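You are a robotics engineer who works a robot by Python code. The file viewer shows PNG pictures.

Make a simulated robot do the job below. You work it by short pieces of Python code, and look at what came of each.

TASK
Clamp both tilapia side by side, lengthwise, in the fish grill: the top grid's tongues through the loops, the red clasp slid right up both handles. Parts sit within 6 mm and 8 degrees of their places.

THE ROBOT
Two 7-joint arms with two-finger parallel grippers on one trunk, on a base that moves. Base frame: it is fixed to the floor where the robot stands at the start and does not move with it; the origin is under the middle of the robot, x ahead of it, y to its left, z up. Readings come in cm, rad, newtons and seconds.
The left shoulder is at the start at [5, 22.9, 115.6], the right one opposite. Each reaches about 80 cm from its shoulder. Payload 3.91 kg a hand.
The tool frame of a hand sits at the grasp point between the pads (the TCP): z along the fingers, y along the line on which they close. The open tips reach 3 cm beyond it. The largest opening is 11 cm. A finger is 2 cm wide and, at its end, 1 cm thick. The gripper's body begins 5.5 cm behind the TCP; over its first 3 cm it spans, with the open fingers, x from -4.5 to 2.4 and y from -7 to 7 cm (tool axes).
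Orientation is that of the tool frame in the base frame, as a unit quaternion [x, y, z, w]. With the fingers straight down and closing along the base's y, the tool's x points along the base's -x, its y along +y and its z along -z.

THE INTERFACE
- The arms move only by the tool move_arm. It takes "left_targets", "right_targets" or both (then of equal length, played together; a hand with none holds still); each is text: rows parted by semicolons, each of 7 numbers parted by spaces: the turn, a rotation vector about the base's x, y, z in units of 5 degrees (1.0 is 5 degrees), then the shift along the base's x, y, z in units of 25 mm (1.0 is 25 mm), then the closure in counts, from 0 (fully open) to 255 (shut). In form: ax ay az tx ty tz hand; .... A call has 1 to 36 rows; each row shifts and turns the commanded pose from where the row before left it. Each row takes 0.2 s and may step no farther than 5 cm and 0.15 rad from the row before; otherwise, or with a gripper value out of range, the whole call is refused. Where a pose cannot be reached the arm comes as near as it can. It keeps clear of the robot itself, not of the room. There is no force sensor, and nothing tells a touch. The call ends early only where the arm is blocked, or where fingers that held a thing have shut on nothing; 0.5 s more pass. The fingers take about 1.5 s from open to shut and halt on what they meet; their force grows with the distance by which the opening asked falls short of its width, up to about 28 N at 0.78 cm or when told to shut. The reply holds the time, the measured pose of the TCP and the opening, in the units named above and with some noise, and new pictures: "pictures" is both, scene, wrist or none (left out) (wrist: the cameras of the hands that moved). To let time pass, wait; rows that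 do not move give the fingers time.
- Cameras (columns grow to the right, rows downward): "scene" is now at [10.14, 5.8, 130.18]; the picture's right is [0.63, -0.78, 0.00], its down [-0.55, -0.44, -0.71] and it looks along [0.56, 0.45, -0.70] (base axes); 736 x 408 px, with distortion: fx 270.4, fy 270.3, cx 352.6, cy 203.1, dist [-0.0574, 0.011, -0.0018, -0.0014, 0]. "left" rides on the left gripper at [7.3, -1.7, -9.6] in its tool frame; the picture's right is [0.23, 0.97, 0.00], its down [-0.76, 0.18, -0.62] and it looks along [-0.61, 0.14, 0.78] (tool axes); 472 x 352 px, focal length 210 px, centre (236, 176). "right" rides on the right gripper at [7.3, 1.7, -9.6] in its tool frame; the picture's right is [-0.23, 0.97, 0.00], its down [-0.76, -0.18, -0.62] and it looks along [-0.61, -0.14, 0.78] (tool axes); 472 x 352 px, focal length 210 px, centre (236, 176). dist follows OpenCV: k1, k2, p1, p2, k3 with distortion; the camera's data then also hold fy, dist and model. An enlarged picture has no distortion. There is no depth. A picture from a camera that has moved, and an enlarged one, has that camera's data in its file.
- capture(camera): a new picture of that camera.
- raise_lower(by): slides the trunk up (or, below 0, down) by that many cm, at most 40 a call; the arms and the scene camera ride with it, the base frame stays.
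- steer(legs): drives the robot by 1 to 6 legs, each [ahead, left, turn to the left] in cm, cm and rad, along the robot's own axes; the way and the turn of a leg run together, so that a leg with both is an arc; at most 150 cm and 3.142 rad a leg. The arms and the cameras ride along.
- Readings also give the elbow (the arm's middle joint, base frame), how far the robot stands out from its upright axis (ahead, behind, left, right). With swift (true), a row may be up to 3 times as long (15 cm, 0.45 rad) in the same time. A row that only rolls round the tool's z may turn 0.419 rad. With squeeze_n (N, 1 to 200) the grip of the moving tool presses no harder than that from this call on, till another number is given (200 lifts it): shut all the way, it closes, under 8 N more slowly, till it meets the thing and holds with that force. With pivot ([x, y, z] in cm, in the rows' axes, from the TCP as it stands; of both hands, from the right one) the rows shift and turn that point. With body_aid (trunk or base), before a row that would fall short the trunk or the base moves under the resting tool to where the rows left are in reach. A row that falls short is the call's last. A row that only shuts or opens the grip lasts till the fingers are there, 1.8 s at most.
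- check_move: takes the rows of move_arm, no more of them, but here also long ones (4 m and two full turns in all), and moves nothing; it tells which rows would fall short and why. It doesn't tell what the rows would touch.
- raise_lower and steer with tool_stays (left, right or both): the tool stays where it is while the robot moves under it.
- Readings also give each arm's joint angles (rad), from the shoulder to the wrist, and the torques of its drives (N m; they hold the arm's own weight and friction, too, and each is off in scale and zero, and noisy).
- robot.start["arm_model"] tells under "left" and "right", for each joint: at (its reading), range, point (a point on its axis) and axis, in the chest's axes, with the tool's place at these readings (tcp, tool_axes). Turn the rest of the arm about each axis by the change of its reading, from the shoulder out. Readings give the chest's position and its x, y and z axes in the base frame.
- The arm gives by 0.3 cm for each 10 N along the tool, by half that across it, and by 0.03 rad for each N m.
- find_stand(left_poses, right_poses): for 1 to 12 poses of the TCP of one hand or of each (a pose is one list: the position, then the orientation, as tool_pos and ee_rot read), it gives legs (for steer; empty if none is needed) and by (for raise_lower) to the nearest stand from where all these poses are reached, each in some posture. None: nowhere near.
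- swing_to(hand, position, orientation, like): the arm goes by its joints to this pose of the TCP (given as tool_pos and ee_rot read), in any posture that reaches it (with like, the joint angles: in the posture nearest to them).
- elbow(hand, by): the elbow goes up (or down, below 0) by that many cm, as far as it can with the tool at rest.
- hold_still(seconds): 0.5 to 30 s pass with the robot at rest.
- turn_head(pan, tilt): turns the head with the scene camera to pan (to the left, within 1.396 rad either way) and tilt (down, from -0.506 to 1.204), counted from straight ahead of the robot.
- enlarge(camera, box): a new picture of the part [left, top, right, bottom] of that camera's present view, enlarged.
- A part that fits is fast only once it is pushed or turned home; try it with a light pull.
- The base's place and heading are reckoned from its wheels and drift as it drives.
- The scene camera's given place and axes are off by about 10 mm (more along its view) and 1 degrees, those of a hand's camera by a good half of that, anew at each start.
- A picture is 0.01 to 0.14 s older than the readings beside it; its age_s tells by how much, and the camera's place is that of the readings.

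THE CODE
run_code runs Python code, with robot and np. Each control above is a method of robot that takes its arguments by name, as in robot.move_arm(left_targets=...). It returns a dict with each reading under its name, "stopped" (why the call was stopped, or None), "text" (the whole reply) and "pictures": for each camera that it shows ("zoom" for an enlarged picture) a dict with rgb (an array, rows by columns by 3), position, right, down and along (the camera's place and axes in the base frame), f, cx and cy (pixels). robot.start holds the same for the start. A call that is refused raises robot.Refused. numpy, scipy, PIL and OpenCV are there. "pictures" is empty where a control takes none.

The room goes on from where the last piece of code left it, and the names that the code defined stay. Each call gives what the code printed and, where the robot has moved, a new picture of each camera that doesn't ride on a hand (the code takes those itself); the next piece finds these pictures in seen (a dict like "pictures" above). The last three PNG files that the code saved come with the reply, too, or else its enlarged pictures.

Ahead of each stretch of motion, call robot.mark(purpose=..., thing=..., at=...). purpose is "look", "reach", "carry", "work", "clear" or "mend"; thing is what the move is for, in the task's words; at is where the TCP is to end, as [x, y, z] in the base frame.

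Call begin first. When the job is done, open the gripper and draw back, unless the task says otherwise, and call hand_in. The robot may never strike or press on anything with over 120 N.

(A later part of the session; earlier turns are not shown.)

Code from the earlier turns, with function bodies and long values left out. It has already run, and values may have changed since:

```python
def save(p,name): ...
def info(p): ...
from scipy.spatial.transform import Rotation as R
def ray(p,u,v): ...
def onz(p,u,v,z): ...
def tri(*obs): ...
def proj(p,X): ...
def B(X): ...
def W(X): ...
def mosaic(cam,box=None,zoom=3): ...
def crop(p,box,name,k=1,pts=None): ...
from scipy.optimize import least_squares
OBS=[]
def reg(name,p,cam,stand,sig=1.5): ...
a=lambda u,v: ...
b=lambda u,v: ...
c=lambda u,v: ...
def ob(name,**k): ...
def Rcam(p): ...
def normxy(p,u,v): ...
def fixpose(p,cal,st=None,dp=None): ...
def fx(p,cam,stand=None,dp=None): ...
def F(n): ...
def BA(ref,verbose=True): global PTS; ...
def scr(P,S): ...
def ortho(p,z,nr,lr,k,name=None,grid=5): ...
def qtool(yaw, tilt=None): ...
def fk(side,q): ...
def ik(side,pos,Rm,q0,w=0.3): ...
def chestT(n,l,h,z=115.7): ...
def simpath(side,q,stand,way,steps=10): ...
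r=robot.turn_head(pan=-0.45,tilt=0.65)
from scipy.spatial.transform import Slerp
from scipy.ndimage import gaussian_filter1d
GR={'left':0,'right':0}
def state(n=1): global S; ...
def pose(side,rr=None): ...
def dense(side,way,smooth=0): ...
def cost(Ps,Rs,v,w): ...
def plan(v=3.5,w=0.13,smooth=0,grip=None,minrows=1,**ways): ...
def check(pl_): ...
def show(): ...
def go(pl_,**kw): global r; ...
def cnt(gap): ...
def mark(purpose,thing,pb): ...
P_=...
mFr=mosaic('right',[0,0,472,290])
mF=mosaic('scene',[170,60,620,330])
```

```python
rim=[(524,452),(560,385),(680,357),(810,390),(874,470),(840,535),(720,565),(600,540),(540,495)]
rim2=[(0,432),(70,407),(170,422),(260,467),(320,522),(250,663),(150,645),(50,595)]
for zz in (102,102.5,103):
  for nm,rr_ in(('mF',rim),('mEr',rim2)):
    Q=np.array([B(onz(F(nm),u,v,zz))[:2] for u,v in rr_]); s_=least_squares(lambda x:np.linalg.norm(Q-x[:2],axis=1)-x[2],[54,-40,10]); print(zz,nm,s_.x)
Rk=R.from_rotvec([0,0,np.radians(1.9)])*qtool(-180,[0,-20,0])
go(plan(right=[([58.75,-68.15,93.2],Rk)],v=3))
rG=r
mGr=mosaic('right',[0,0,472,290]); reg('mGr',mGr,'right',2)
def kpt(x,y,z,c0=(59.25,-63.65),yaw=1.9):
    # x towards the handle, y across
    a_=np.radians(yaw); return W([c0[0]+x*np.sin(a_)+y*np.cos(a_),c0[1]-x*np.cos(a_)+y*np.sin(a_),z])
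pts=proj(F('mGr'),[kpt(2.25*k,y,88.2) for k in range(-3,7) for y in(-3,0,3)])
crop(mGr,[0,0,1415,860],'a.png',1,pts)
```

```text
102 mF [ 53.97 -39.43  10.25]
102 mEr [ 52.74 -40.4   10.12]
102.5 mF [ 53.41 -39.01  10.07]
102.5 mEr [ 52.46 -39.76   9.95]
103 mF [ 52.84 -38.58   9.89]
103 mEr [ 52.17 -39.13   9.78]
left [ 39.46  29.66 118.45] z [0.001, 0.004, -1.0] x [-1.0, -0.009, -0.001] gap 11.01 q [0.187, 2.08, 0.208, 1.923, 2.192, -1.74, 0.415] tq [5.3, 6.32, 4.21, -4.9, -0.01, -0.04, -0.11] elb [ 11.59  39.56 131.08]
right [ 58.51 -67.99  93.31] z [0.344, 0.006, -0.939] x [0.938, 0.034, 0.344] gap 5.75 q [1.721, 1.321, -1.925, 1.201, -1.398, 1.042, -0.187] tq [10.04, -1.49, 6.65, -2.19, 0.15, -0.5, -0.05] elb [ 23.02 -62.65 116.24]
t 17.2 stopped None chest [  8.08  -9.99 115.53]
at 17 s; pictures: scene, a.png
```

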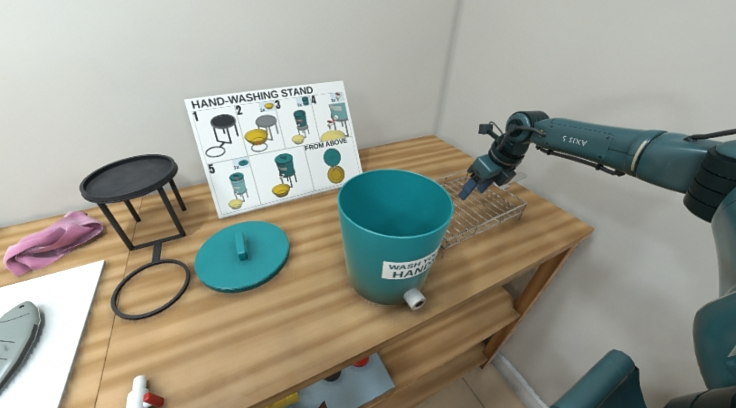

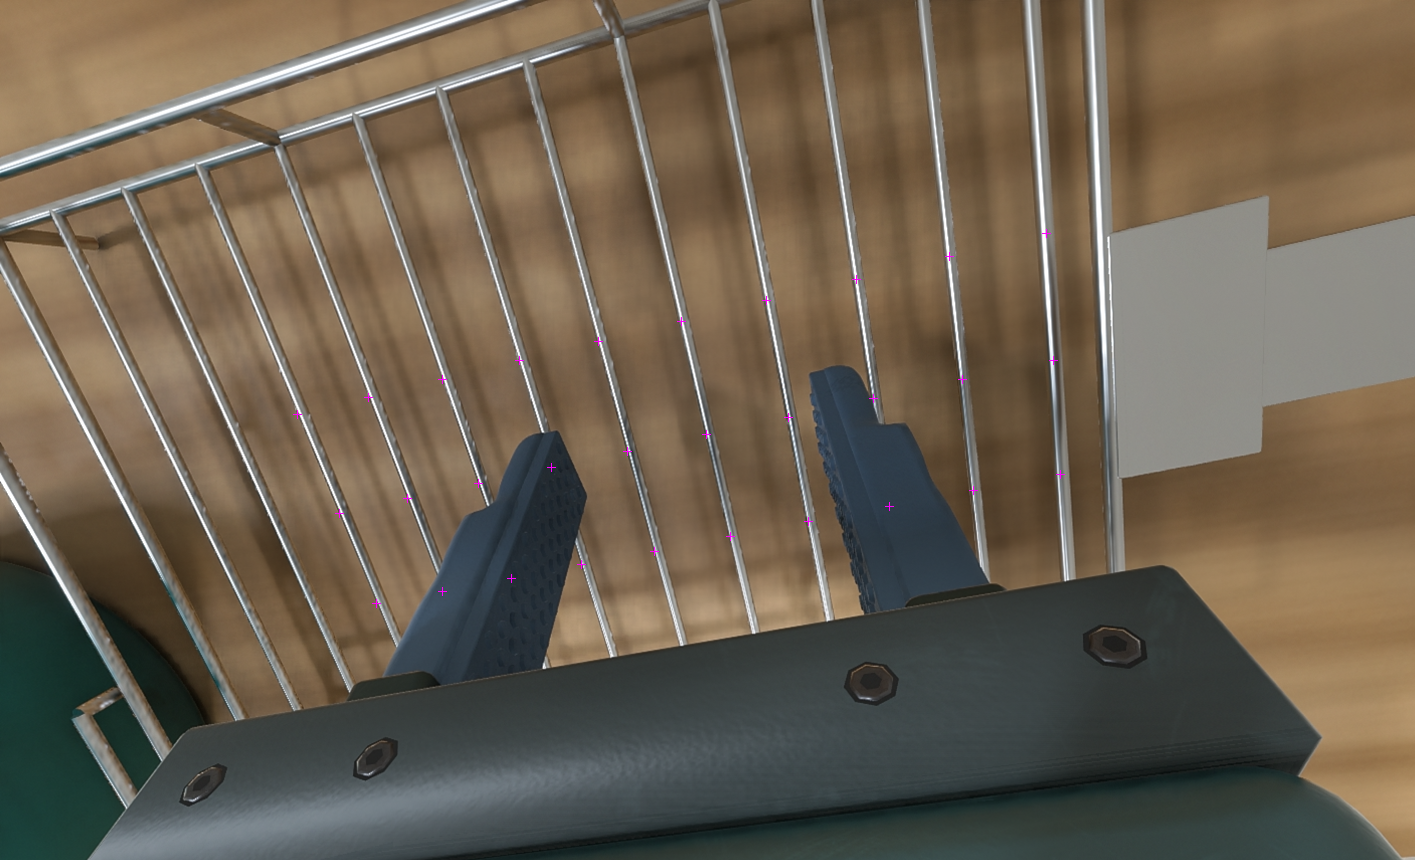

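```python
def intool(pn,side,rr,u,v,axis,val):
    o,d=ray(F(pn),u,v); P,Rr=pose(side,rr); o=Rr.inv().apply(o-P); d=Rr.inv().apply(d)
    return o+d*(val-o[axis])/d[axis]
q=[intool('mGr','right',rG,u,v,2,3.0) for u,v in[(557,431),(811,373),(587,494)]]; print(q)
off=(q[0][1]+q[1][1])/2; print('offset',off)
if abs(off)<0.2:
    go(plan(right=[([58.75,-68.15+off,89.95],Rk)],v=1.2))
    rH=r
    mHr=mosaic('right',[0,0,472,290]); reg('mHr',mHr,'right',2)
    pts=proj(F('mHr'),[kpt(2.25*k,y,88.2) for k in range(-3,7) for y in(-3,0,3)])
    crop(mHr,[0,0,1415,860],'a.png',1,pts)
```

```text
[array([ 1.15, -2.93,  3.  ]), array([1.19, 3.02, 3.  ]), array([-0.7 , -2.88,  3.  ])]
offset 0.04709632466208169
left [ 39.47  29.65 118.44] z [0.001, 0.004, -1.0] x [-1.0, -0.009, -0.001] gap 11.01 q [0.187, 2.08, 0.208, 1.923, 2.192, -1.74, 0.415] tq [5.67, 6.17, 4.23, -4.97, 0.01, -0.05, -0.14] elb [ 11.59  39.56 131.08]
right [ 58.95 -68.23  89.92] z [0.341, 0.019, -0.94] x [0.939, 0.029, 0.341] gap 5.75 q [1.63, 1.286, -1.93, 1.141, -1.339, 0.963, -0.23] tq [11.21, -0.46, 6.18, -1.87, 0.16, -0.46, 0.05] elb [ 23.79 -61.92 115.58]
t 18.3 stopped None chest [  8.08 -10.   115.53]
at 18 s; pictures: scene, a.png
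```

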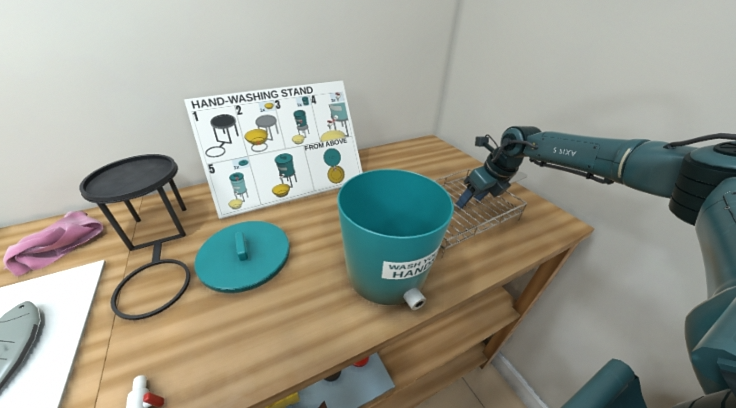

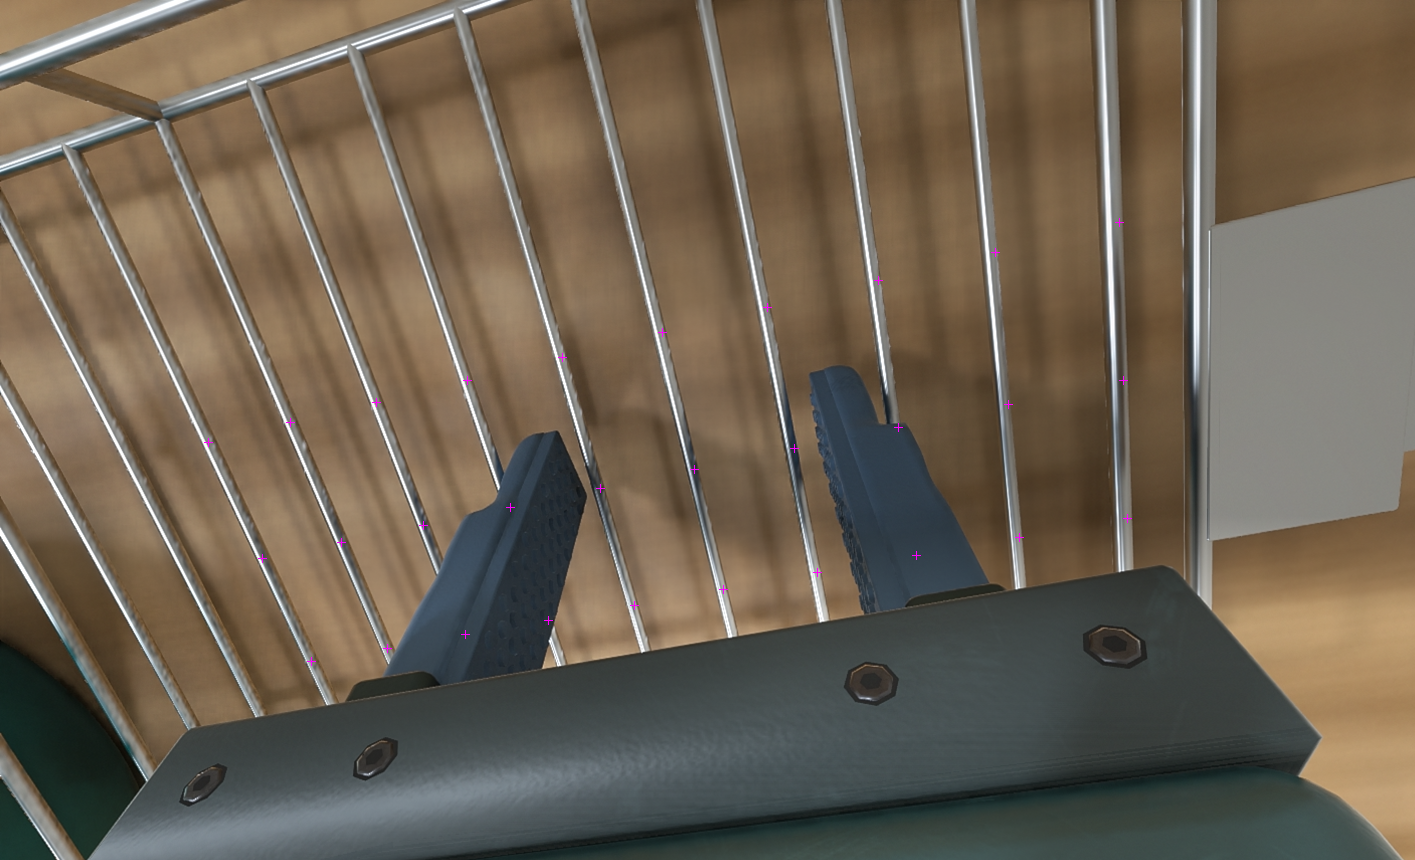

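```python
def grip(side,c_,**kw): go({side+'_targets':['0 0 0 0 0 0 %d'%c_]},**kw)
grip('right',255)
if 4.2<r['right_finger_gap']<5.1:
    mark("carry","fish grill",[62,24.5,90.2])
    go(plan(right=[([59,-68.4,91.5],Rk),([59.3,-69.8,95],Rk)],v=1.5))
    rI=r
    mIr=mosaic('right',[0,0,472,290]); save(mIr,'a.png')
    z=robot.enlarge(camera='scene',box=[410,130,570,260])['pictures']['zoom']; save(z,'b.png')
```

```text
left [ 39.46  29.66 118.44] z [0.001, 0.004, -1.0] x [-1.0, -0.009, -0.001] gap 11.01 q [0.187, 2.08, 0.208, 1.923, 2.192, -1.74, 0.415] tq [5.66, 6.23, 4.25, -5.02, -0.02, -0.05, -0.13] elb [ 11.59  39.56 131.08]
right [ 58.96 -68.2   89.94] z [0.342, 0.017, -0.94] x [0.939, 0.03, 0.342] gap 4.75 q [1.63, 1.286, -1.93, 1.143, -1.339, 0.963, -0.23] tq [11.11, -0.72, 6.24, -2.06, 0.2, -0.37, 0.01] elb [ 23.79 -61.92 115.58]
t 19.4 stopped None chest [  8.08  -9.99 115.53]
left [ 39.48  29.63 118.45] z [-0.001, 0.003, -1.0] x [-1.0, -0.009, 0.001] gap 11.01 q [0.187, 2.08, 0.208, 1.923, 2.192, -1.742, 0.415] tq [5.55, 6.11, 4.25, -4.89, -0.01, -0.03, -0.12] elb [ 11.59  39.56 131.08]
right [ 59.26 -69.74  95.12] z [0.34, 0.018, -0.94] x [0.94, 0.032, 0.341] gap 4.75 q [1.717, 1.286, -1.874, 1.084, -1.36, 1.112, -0.272] tq [13.4, -1.22, 7.55, -2.07, 0.21, -0.55, 0.0] elb [ 24.03 -61.7  116.54]
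t 21.5 stopped None chest [  8.1  -10.01 115.53]
at 22 s; pictures: scene, a.png, b.png
```

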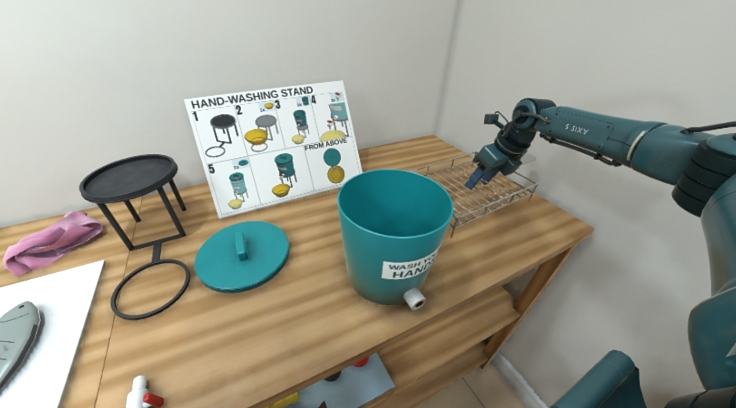

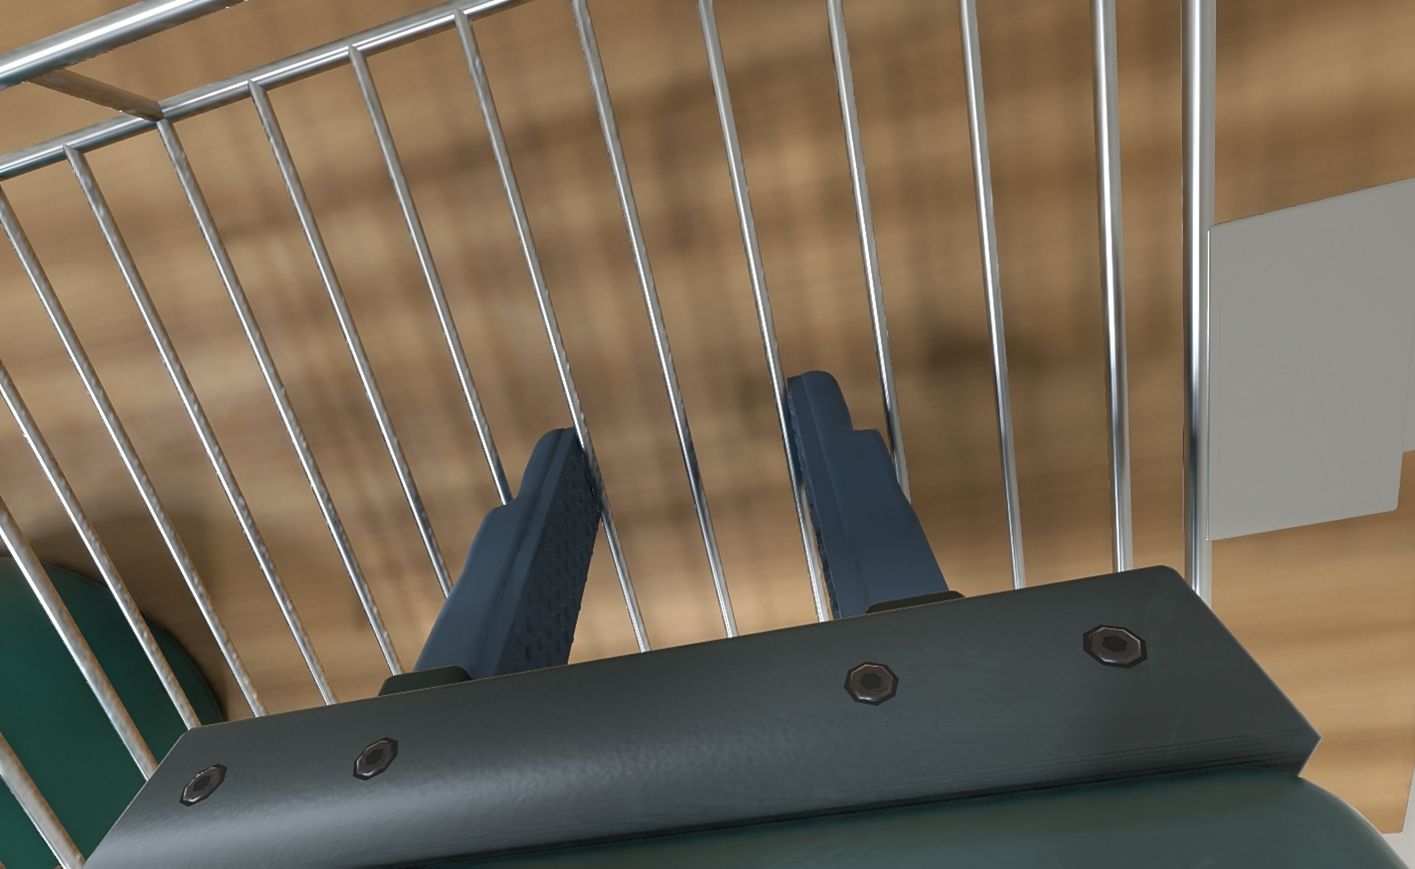

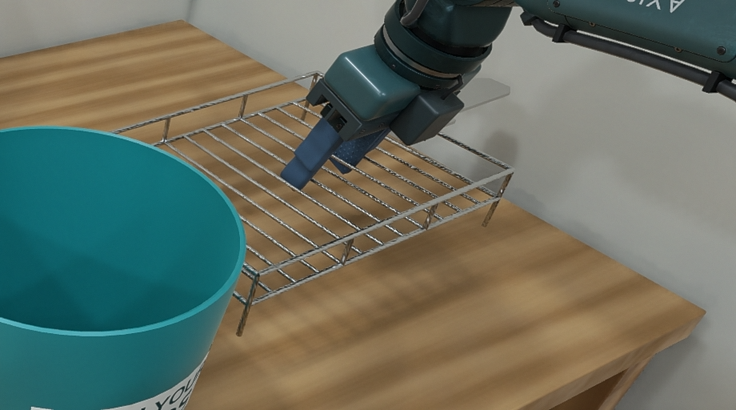

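```python
P_=plan(right=[([59.3,-70.3,102],Rk),([58.5,-70,110],Rk),([54,-61,113],Rk)],v=3,smooth=1.5)
check(P_); go(P_)
z=robot.capture(camera='right')['pictures']['right']; save(z,'a.png')
print('body corner',B(tri((fx(seen['scene'],'scene'),628,336),(F('mEr'),445,12))[0])-B(r['chest position'])*[1,1,0])
```

```text
10 rows: every row is in reach
left [ 39.49  29.63 118.44] z [-0.001, 0.003, -1.0] x [-1.0, -0.009, 0.001] gap 11.01 q [0.187, 2.082, 0.208, 1.923, 2.192, -1.742, 0.415] tq [6.08, 5.96, 4.26, -4.91, -0.01, -0.04, -0.13] elb [ 11.85  39.48 131.22]
right [ 53.96 -61.09 113.02] z [0.344, 0.004, -0.939] x [0.939, 0.026, 0.344] gap 4.75 q [2.138, 1.4, -1.735, 1.527, -1.534, 1.62, 0.105] tq [10.67, -4.8, 8.24, -1.77, 0.12, -0.68, -0.04] elb [ 19.98 -63.01 119.2 ]
t 23.9 stopped None chest [  8.18 -10.18 115.53]
body corner [ 21.65   9.74 141.79]
at 24 s; pictures: scene, a.png
```

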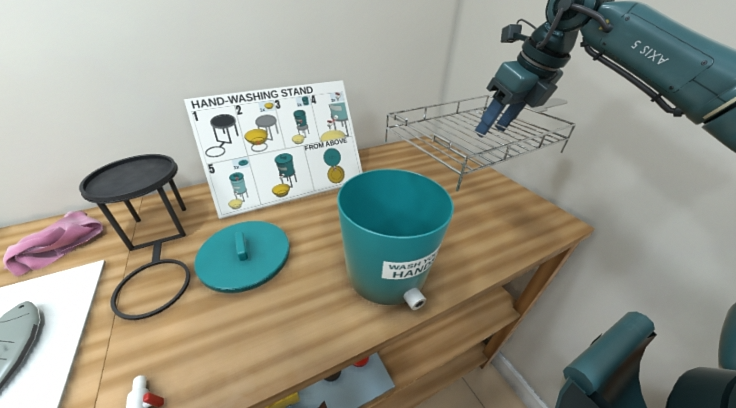

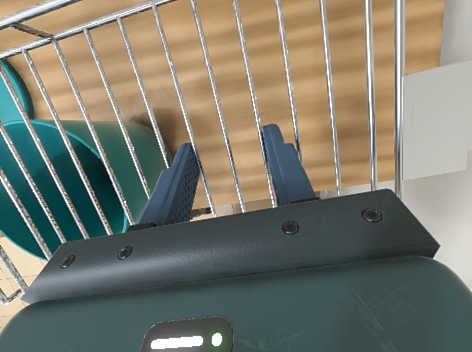

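```python
mark("carry","fish grill",[52.8,64,90.2])
r=robot.steer(legs=[[0.3,68,0]]); print(r['stopped'])
r=robot.turn_head(pan=0.0,tilt=0.8); show(); rJ=r
mJ=mosaic('scene'); reg('mJ',mJ,'scene',3)
mJl=mosaic('left',[0,0,472,290]); reg('mJl',mJl,'left',3)
mJr=mosaic('right',[0,0,472,290]); reg('mJr',mJr,'right',3)
crop(mJ,[500,350,2000,1100],'a.png'); save(mJl,'b.png'); save(mJr,'c.png')
```

```text
None
left [ 39.47  97.27 118.54] z [-0.001, -0.002, -1.0] x [-1.0, -0.012, 0.001] gap 11.01 q [0.187, 2.08, 0.208, 1.923, 2.192, -1.742, 0.415] tq [5.65, 6.25, 4.23, -4.9, 0.0, -0.04, -0.13] elb [ 11.95 107.39 131.3 ]
right [ 54.12   6.42 113.  ] z [0.345, 0.006, -0.939] x [0.938, 0.027, 0.345] gap 4.75 q [2.136, 1.4, -1.735, 1.524, -1.534, 1.618, 0.101] tq [10.44, -4.83, 8.05, -1.53, 0.07, -0.68, 0.0] elb [ 19.96   4.52 119.14]
t 31.4 stopped None chest [  8.21  57.49 115.57]
at 31 s; pictures: scene, a.png, b.png, c.png
```

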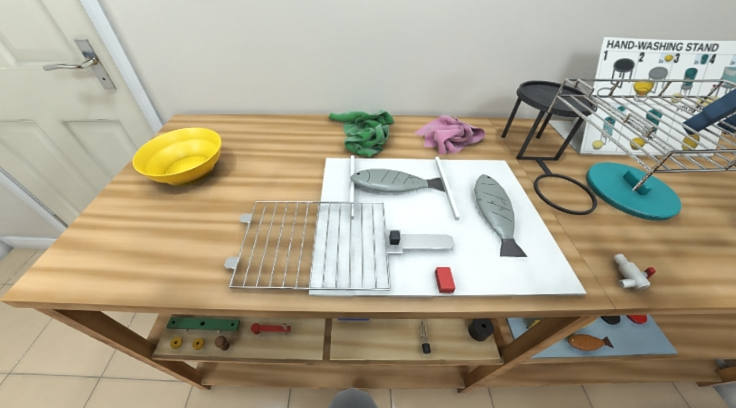

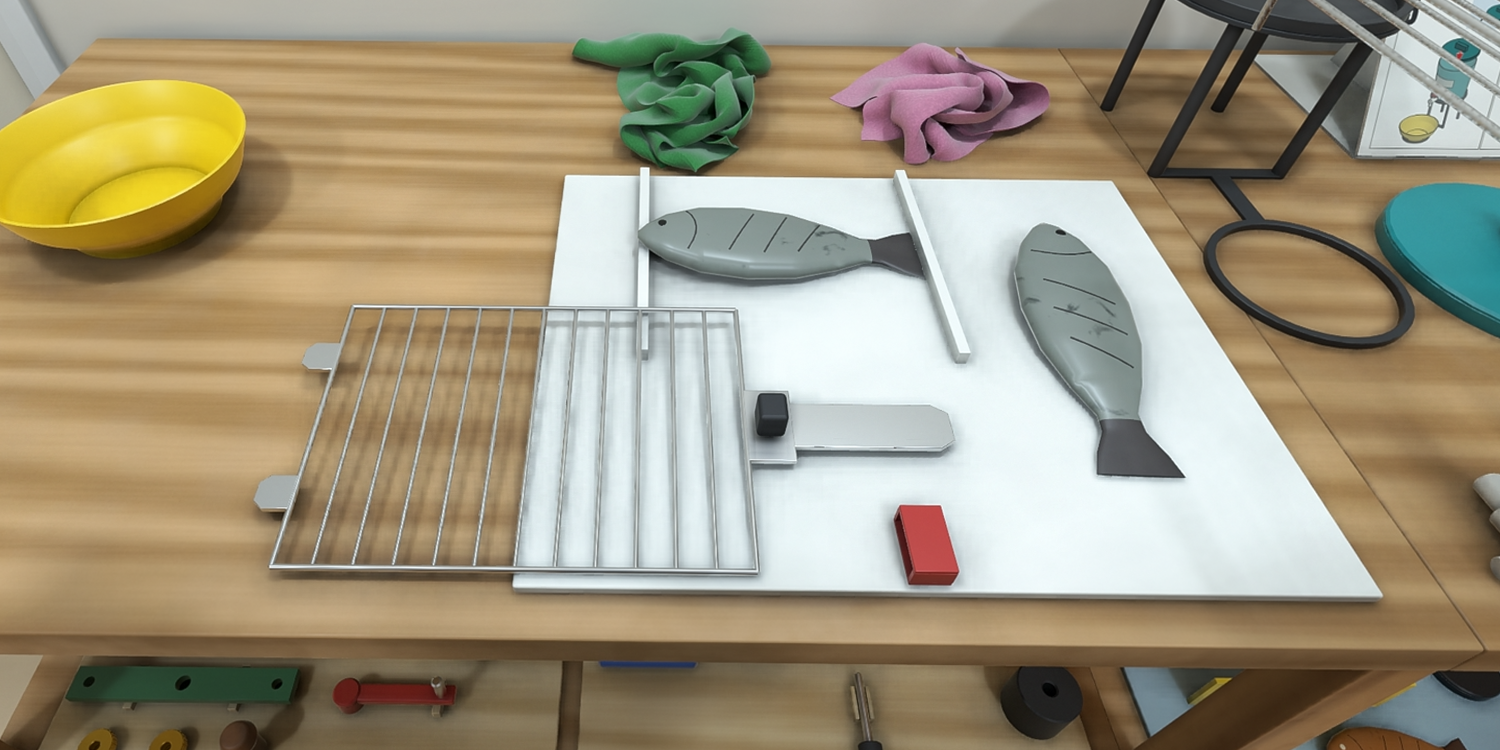

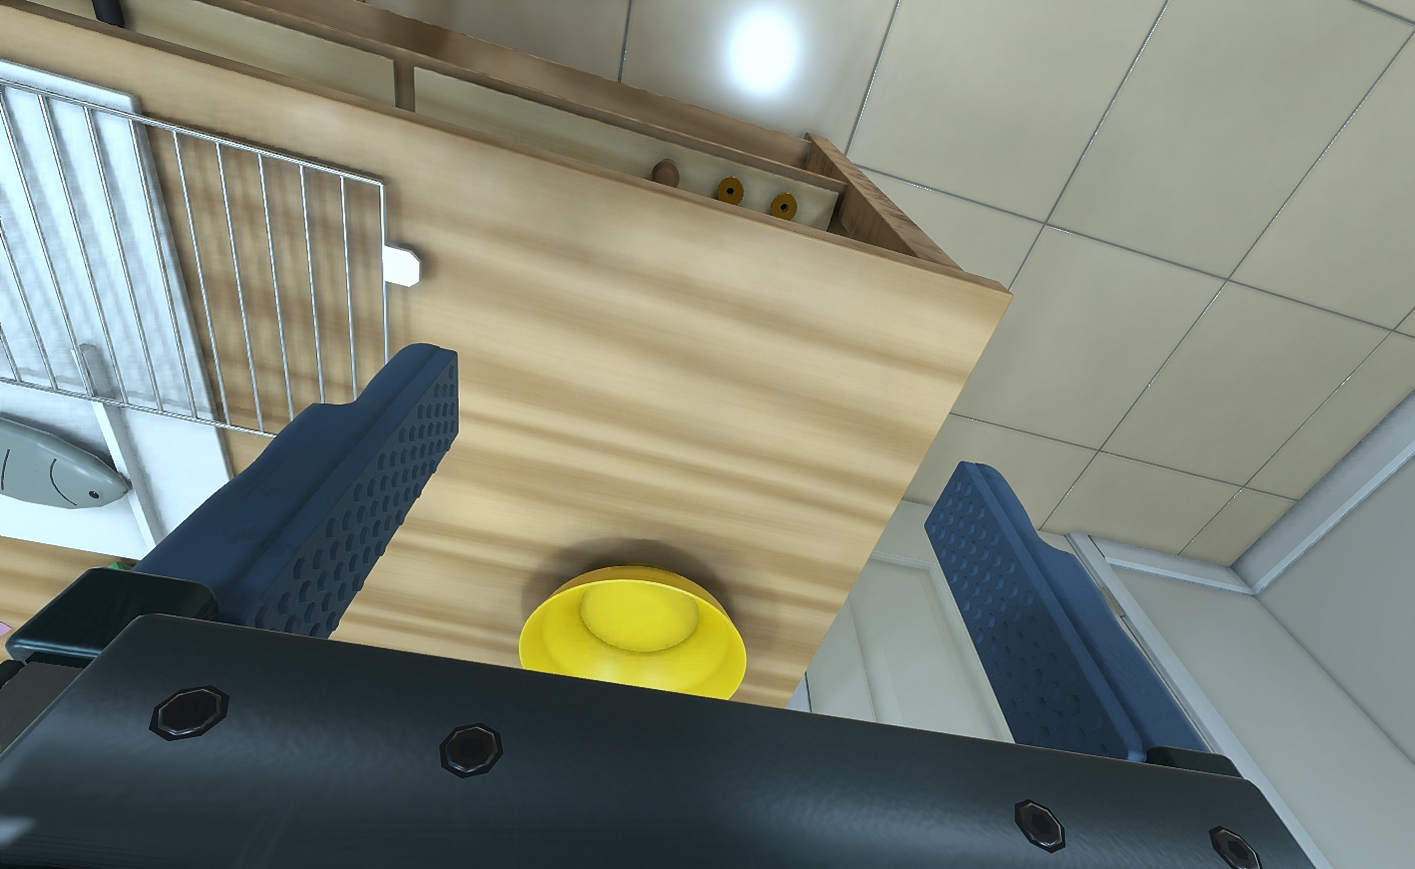

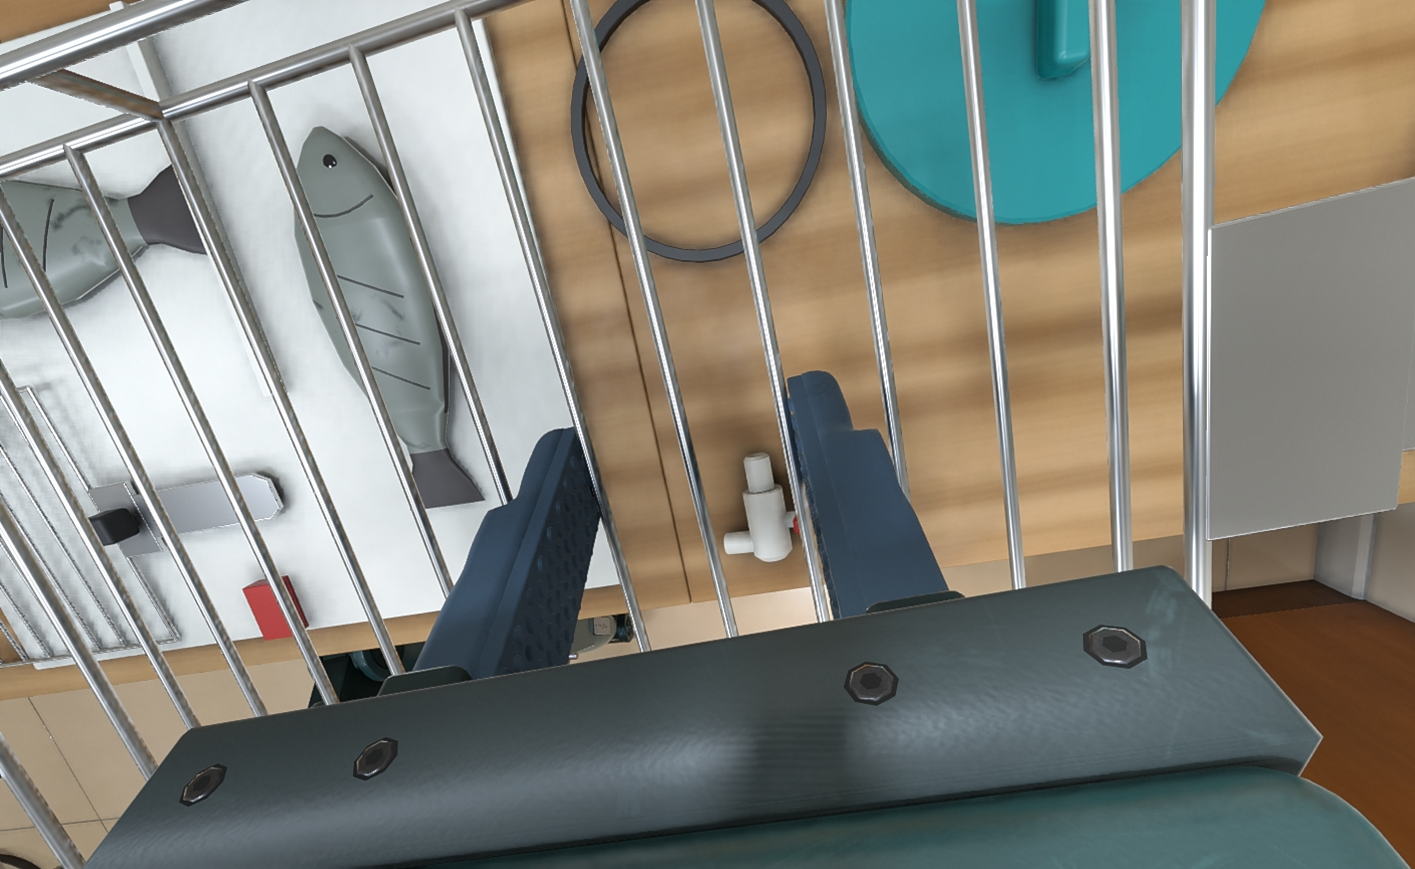

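```python
j=lambda u,v:(u+500,v+350)
ob('bFR',mJ=j(1383,597));ob('bFL',mJ=j(513,587),mJl=(135,97));ob('bBR',mJ=j(1112,181));ob('bBL',mJ=j(565,175.5),mC=a(595,214))
ob('cBL',mJ=j(900,505.5),mJr=(243,589));ob('cBR',mJ=j(941,505.5));ob('cFR',mJ=j(959,571));ob('cFL',mJ=j(914,571),mJr=(263,639))
ob('f1tl',mJ=j(1097,474),mJr=(424,508));ob('f1tr',mJ=j(1185,477),mJr=(484,501));ob('f1eye',mJ=j(1061,232),mJr=(329,161));ob('f2eye',mJ=j(662,222.5),mJl=(94,495))
ob('gFR',mJ=j(758,571),mJr=(177,639));ob('gFL',mJ=j(272,566.5),mJl=(382,183));ob('gBR',mJ=j(737,309.5),mJr=(30,388));ob('gBL',mJ=j(354,306.5),mC=a(335,279))
ob('railR',mJ=j(962,353));ob('gh',mJ=j(183,683));ob('roll',mJ=j(1050,689));ob('y1',mJl=(784,207));ob('y2',mJl=(731,191));ob('tile',mJl=(1045,223))
BA(3)
for k in ['bFR','bFL','bBR','bBL','cBL','cBR','cFR','cFL','gFR','gFL','gBR','gBL','f1eye','f2eye','f1tl','f1tr','railR']: print(k,B(PTS[k]))
def zoomat(cam,pb,k=6,name=None,stand=3):
    p=robot.capture(camera=cam)['pictures'][cam]; H,Wd=p['rgb'].shape[:2]
    u,v=proj(fx(p,cam),W(pb))[0]; w_,h_=Wd/k,H/k
    x=int(np.clip(u-w_/2,0,Wd-w_)); y=int(np.clip(v-h_/2,0,H-h_))
    z=robot.enlarge(camera=cam,box=[x,y,int(x+w_),int(y+h_)])['pictures']['zoom']
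    if name: reg(name,z,cam,stand,2)
    return z
crop(zoomat('scene',[52.5,46,87],6,'zJ1'),[0,0,736,408],'a.png',2)
crop(zoomat('scene',[44.5,42,86.5],6,'zJ2'),[0,0,736,408],'b.png',2)
crop(zoomat('scene',[52.5,78,86.5],5.5,'zJ3'),[0,0,736,408],'c.png',2)
```

```text
scene rot deg [0.13 0.66 0.09] t [ 0.05 -0.62  2.67]  sd [0.11 0.11 0.11] [0.1  0.19 0.2 ]
left rot deg [ 0.16 -0.25 -0.43] t [-0.16 -0.17  0.2 ]  sd [0.14 0.12 0.13] [0.15 0.2  0.25]
right rot deg [ 0.56 -0.32  0.46] t [ 0.38  0.19 -0.54]  sd [0.11 0.1  0.12] [0.1  0.16 0.23]
cost 60.3441711415234 {1: [-0.132, 0.268, -0.008], 0: [0.006, 0.205, 0.01], 2: [0.031, 0.437, -0.008], 3: [0.0, 0.0, 0.0]}
mC rms 0.82 []
mCl rms 1.40 [('teye', np.float64(4.2))]
mCr rms 0.81 []
mEr rms 1.02 []
mF rms 1.18 [('kh3', np.float64(4.1))]
mFr rms 0.63 []
mJ rms 0.63 []
mJl rms 0.77 []
mJr rms 4.78 [('f1tl', np.float64(12.3))]
p0 rms 0.56 []
pA rms 0.65 []
pB rms 1.14 []
pl rms 0.66 []
z1 rms 0.43 []
z2 rms 1.12 []
bFR [42.36 16.74 85.68]
bFL [42.9  64.63 85.66]
bBR [80.31 16.39 85.7 ]
bBL [80.6  64.3  85.84]
cBL [46.94 42.73 87.5 ]
cBR [46.95 40.37 87.51]
cFR [42.98 40.42 87.41]
cFL [43.   42.83 87.44]
gFR [43.64 51.06 86.11]
gFL [43.81 78.05 86.21]
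gBR [62.44 50.86 87.59]
gBL [62.78 77.89 87.48]
f1eye [69.89 25.65 88.61]
f2eye [70.84 55.94 88.7 ]
f1tl [50.07 29.6  85.99]
f1tr [49.83 24.33 86.07]
railR [59.24 35.51 86.62]
at 31 s; pictures: a.png, b.png, c.png
```

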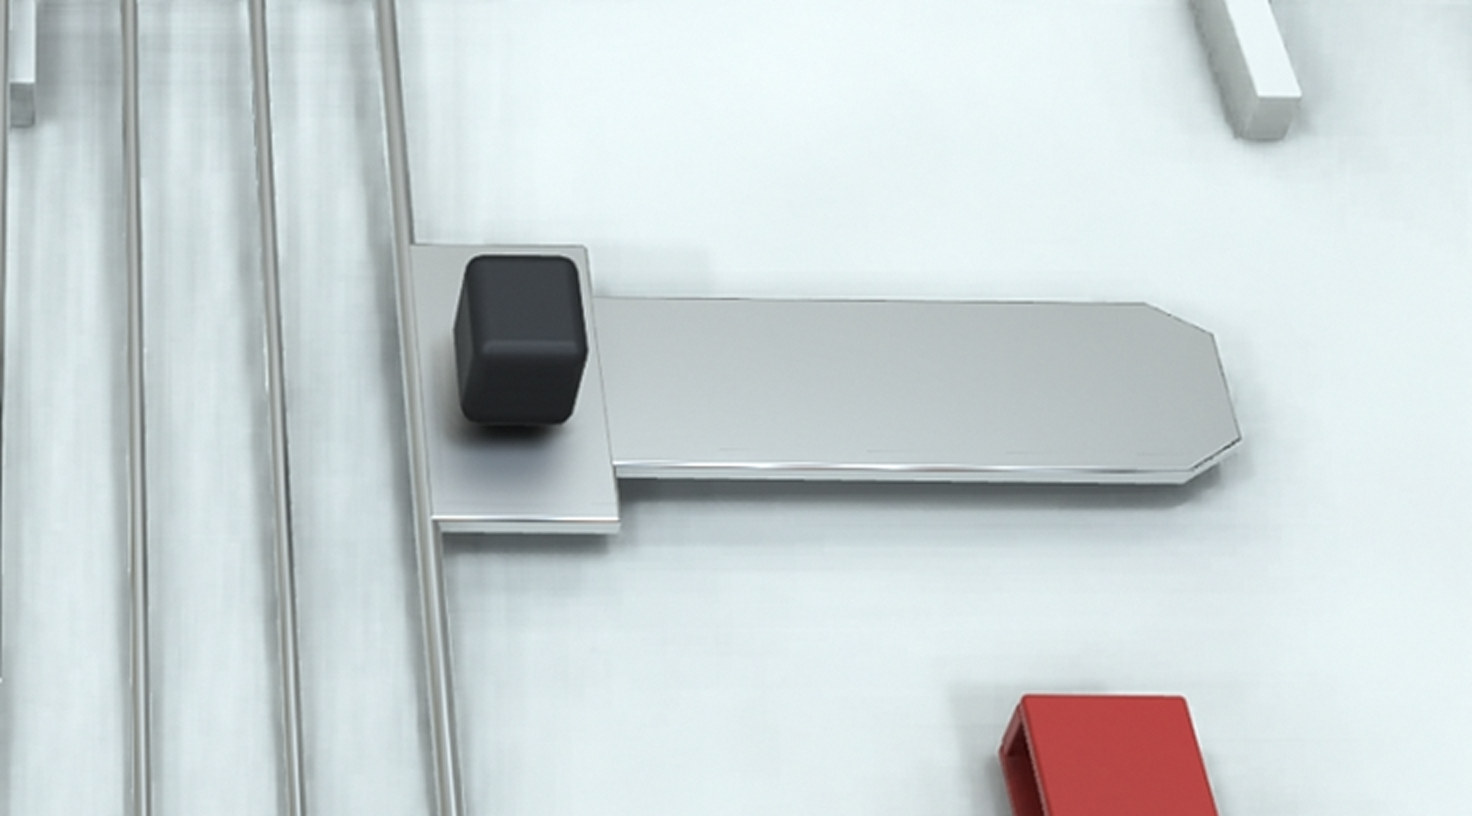

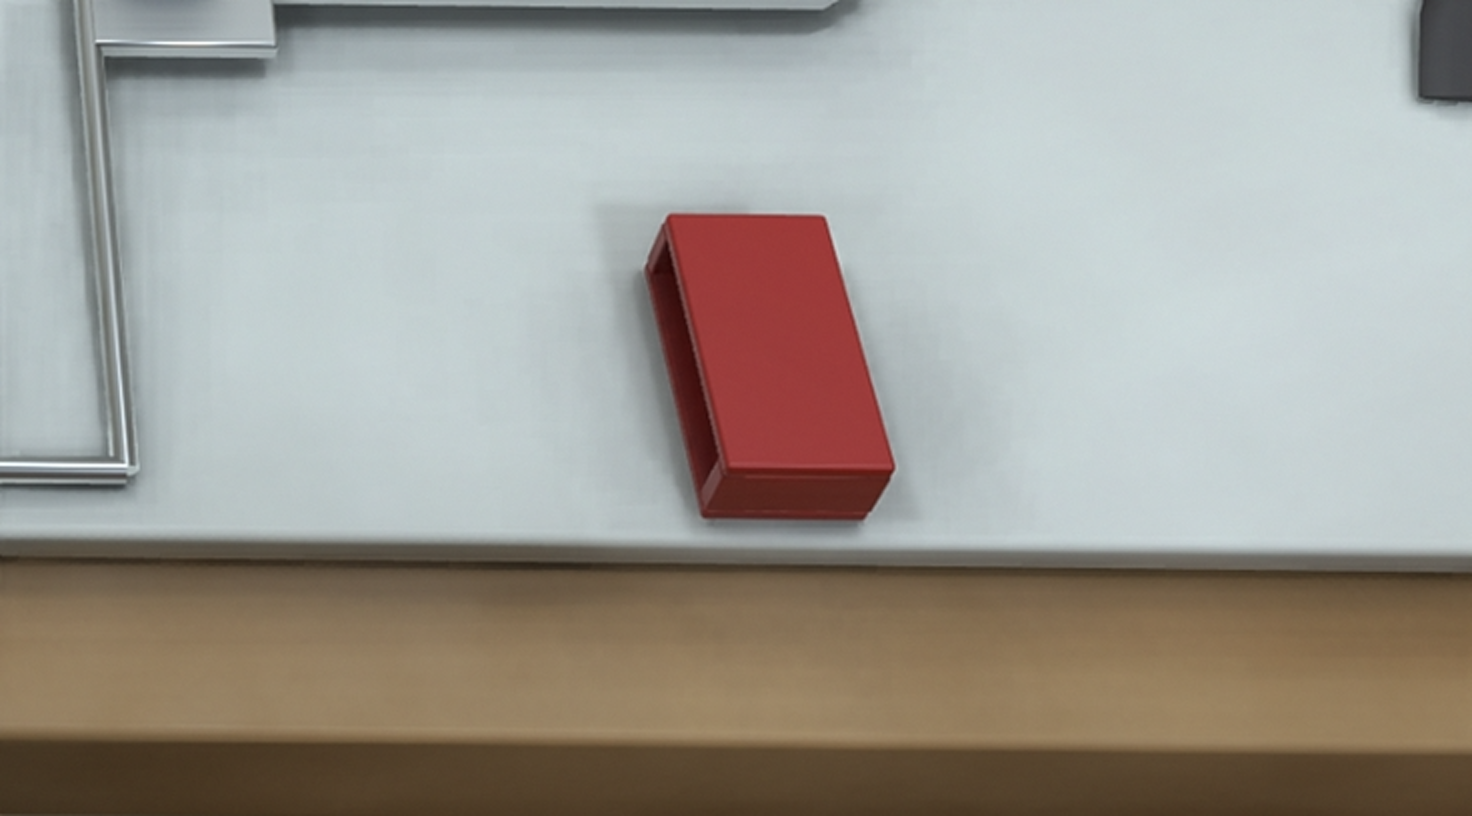

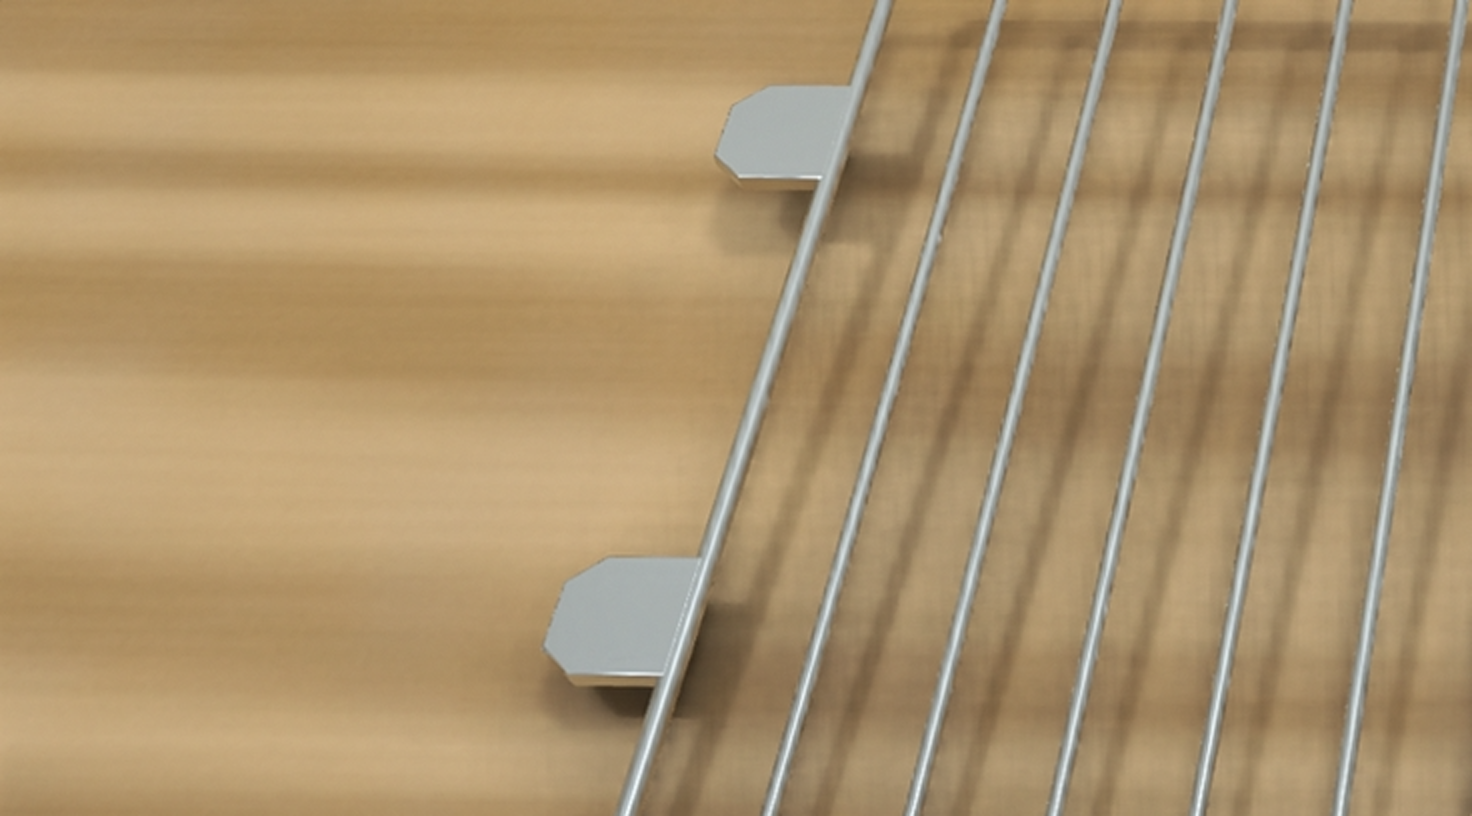

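```python
OBS[:]=[o for o in OBS if not((o[0]=='f1tl' and o[1]=='mJr') or o[0]=='kh3')]
BA(3,False)
def rigid(A,Bm):
    A=np.array(A,float);Bm=np.array(Bm,float); Rr=R.align_vectors(Bm-Bm.mean(0),A-A.mean(0))[0]; return Rr,Bm.mean(0)-Rr.apply(A.mean(0))
# part frame: x towards the handle (-l), y = +n, z up
GM=dict(gFR=[13.5,-9.5,0],gFL=[-13.5,-9.5,0],gBR=[13.5,9.5,0],gBL=[-13.5,9.5,0])
Rg,tg=rigid(list(GM.values()),[PTS[k] for k in GM]); print(B(tg),[B(Rg.apply(e)).round(3).tolist() for e in np.eye(3)])
def inpart(p,u,v,Rp,tp,axis,val):
    o,d=ray(p,u,v); o=Rp.inv().apply(o-tp); d=Rp.inv().apply(d); return o+d*(val-o[axis])/d[axis]
print('plate/handle',[inpart(F('zJ1'),u/2,v/2,Rg,tg,2,.2).round(2).tolist() for u,v in[(586,245),(620,519),(594,296),(614,464),(1146,302),(1213,333),(1242,438),(1194,470)]])
print('thick',[inpart(F('zJ1'),u/2,v/2,Rg,tg,1,-1.5).round(2).tolist() for u,v in[(900,466),(900,482)]])
print('tongues',[inpart(F('zJ3'),u/2,v/2,Rg,tg,2,.2).round(2).tolist() for u,v in[(770,85),(731,106),(714,154),(735,178),(608,557),(565,583),(543,646),(566,674)]])
print('knob front',[inpart(F('zJ1'),u/2,v/2,Rg,tg,1,-.9).round(2).tolist() for u,v in[(474,350),(589,350),(462,418),(573,418),(520,424)]])
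print('knob back',[inpart(F('zJ1'),u/2,v/2,Rg,tg,1,.9).round(2).tolist() for u,v in[(465,256),(577,256)]])
print('clasp top',[B(onz(F('zJ2'),u/2,v/2,87.4)).round(2).tolist() for u,v in[(667,213),(825,215),(896,470),(722,468)]])
for zz in(85.6,85.8): print('clasp bot',[B(onz(F('zJ2'),u/2,v/2,zz)).round(2).tolist() for u,v in[(644,270),(701,518),(866,520)]])
for k in ['bFR','bFL','cFL']: print(k,B(PTS[k]))
# loops of the basket from the earlier picture
KM=dict(kBR=[13.5,9.5,0],kFR=[13.5,-9.5,0],kFL=[-13.5,-9.5,0])
Rb0,tb0=rigid(list(KM.values()),[PTS[k] for k in KM])
print('loops',[inpart(F('mFr'),u,v,Rb0,tb0,0,x).round(2).tolist() for x in(-13.5,-14) for u,v in[(270,300),(307,381),(294,301),(323,378),(368,535),(396,598)]])
crop(mFr,[230,200,480,420],'a.png',4); crop(mJ,[1780,200,2300,640],'b.png',2)
```

```text
[53.16 64.48 86.83] [[-0.009, -1.0, -0.0], [0.997, -0.009, 0.073], [-0.073, 0.0, 0.997]]
plate/handle [[16.49, 2.61, 0.2], [16.48, -2.52, 0.2], [16.51, 1.6, 0.2], [16.49, -1.54, 0.2], [25.52, 1.61, 0.2], [26.48, 1.03, 0.2], [26.48, -0.94, 0.2], [25.59, -1.53, 0.2]]
thick [[20.99, -1.5, 0.17], [21.1, -1.5, -0.32]]
tongues [[-15.06, 6.09, 0.2], [-15.65, 5.58, 0.2], [-15.66, 4.45, 0.2], [-15.11, 3.91, 0.2], [-15.06, -3.94, 0.2], [-15.63, -4.43, 0.2], [-15.63, -5.58, 0.2], [-15.09, -6.07, 0.2]]
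knob front [[14.09, -0.9, 2.43], [15.84, -0.9, 2.47], [14.13, -0.9, 0.47], [15.87, -0.9, 0.5], [15.06, -0.9, 0.31]]
knob back [[14.11, 0.9, 2.33], [15.86, 0.9, 2.37]]
clasp top [[47.12, 42.65, 87.4], [47.09, 40.26, 87.4], [43.0, 40.3, 87.4], [43.02, 42.77, 87.4]]
clasp bot [[47.2, 42.57, 85.6], [43.15, 42.61, 85.6], [43.12, 40.2, 85.6]]
clasp bot [[47.08, 42.64, 85.8], [43.05, 42.68, 85.8], [43.03, 40.28, 85.8]]
bFR [42.35 16.75 85.68]
bFL [42.89 64.64 85.66]
cFL [42.99 42.84 87.42]
loops [[-13.5, 6.46, 1.6], [-13.5, 3.33, 1.38], [-13.5, 6.47, 0.26], [-13.5, 3.37, 0.36], [-13.5, -3.28, 1.47], [-13.5, -6.36, 1.31], [-14.0, 6.6, 0.91], [-14.0, 3.38, 0.68], [-14.0, 6.61, -0.47], [-14.0, 3.43, -0.37], [-14.0, -3.42, 0.77], [-14.0, -6.58, 0.62]]
at 31 s; pictures: a.png, b.png
```

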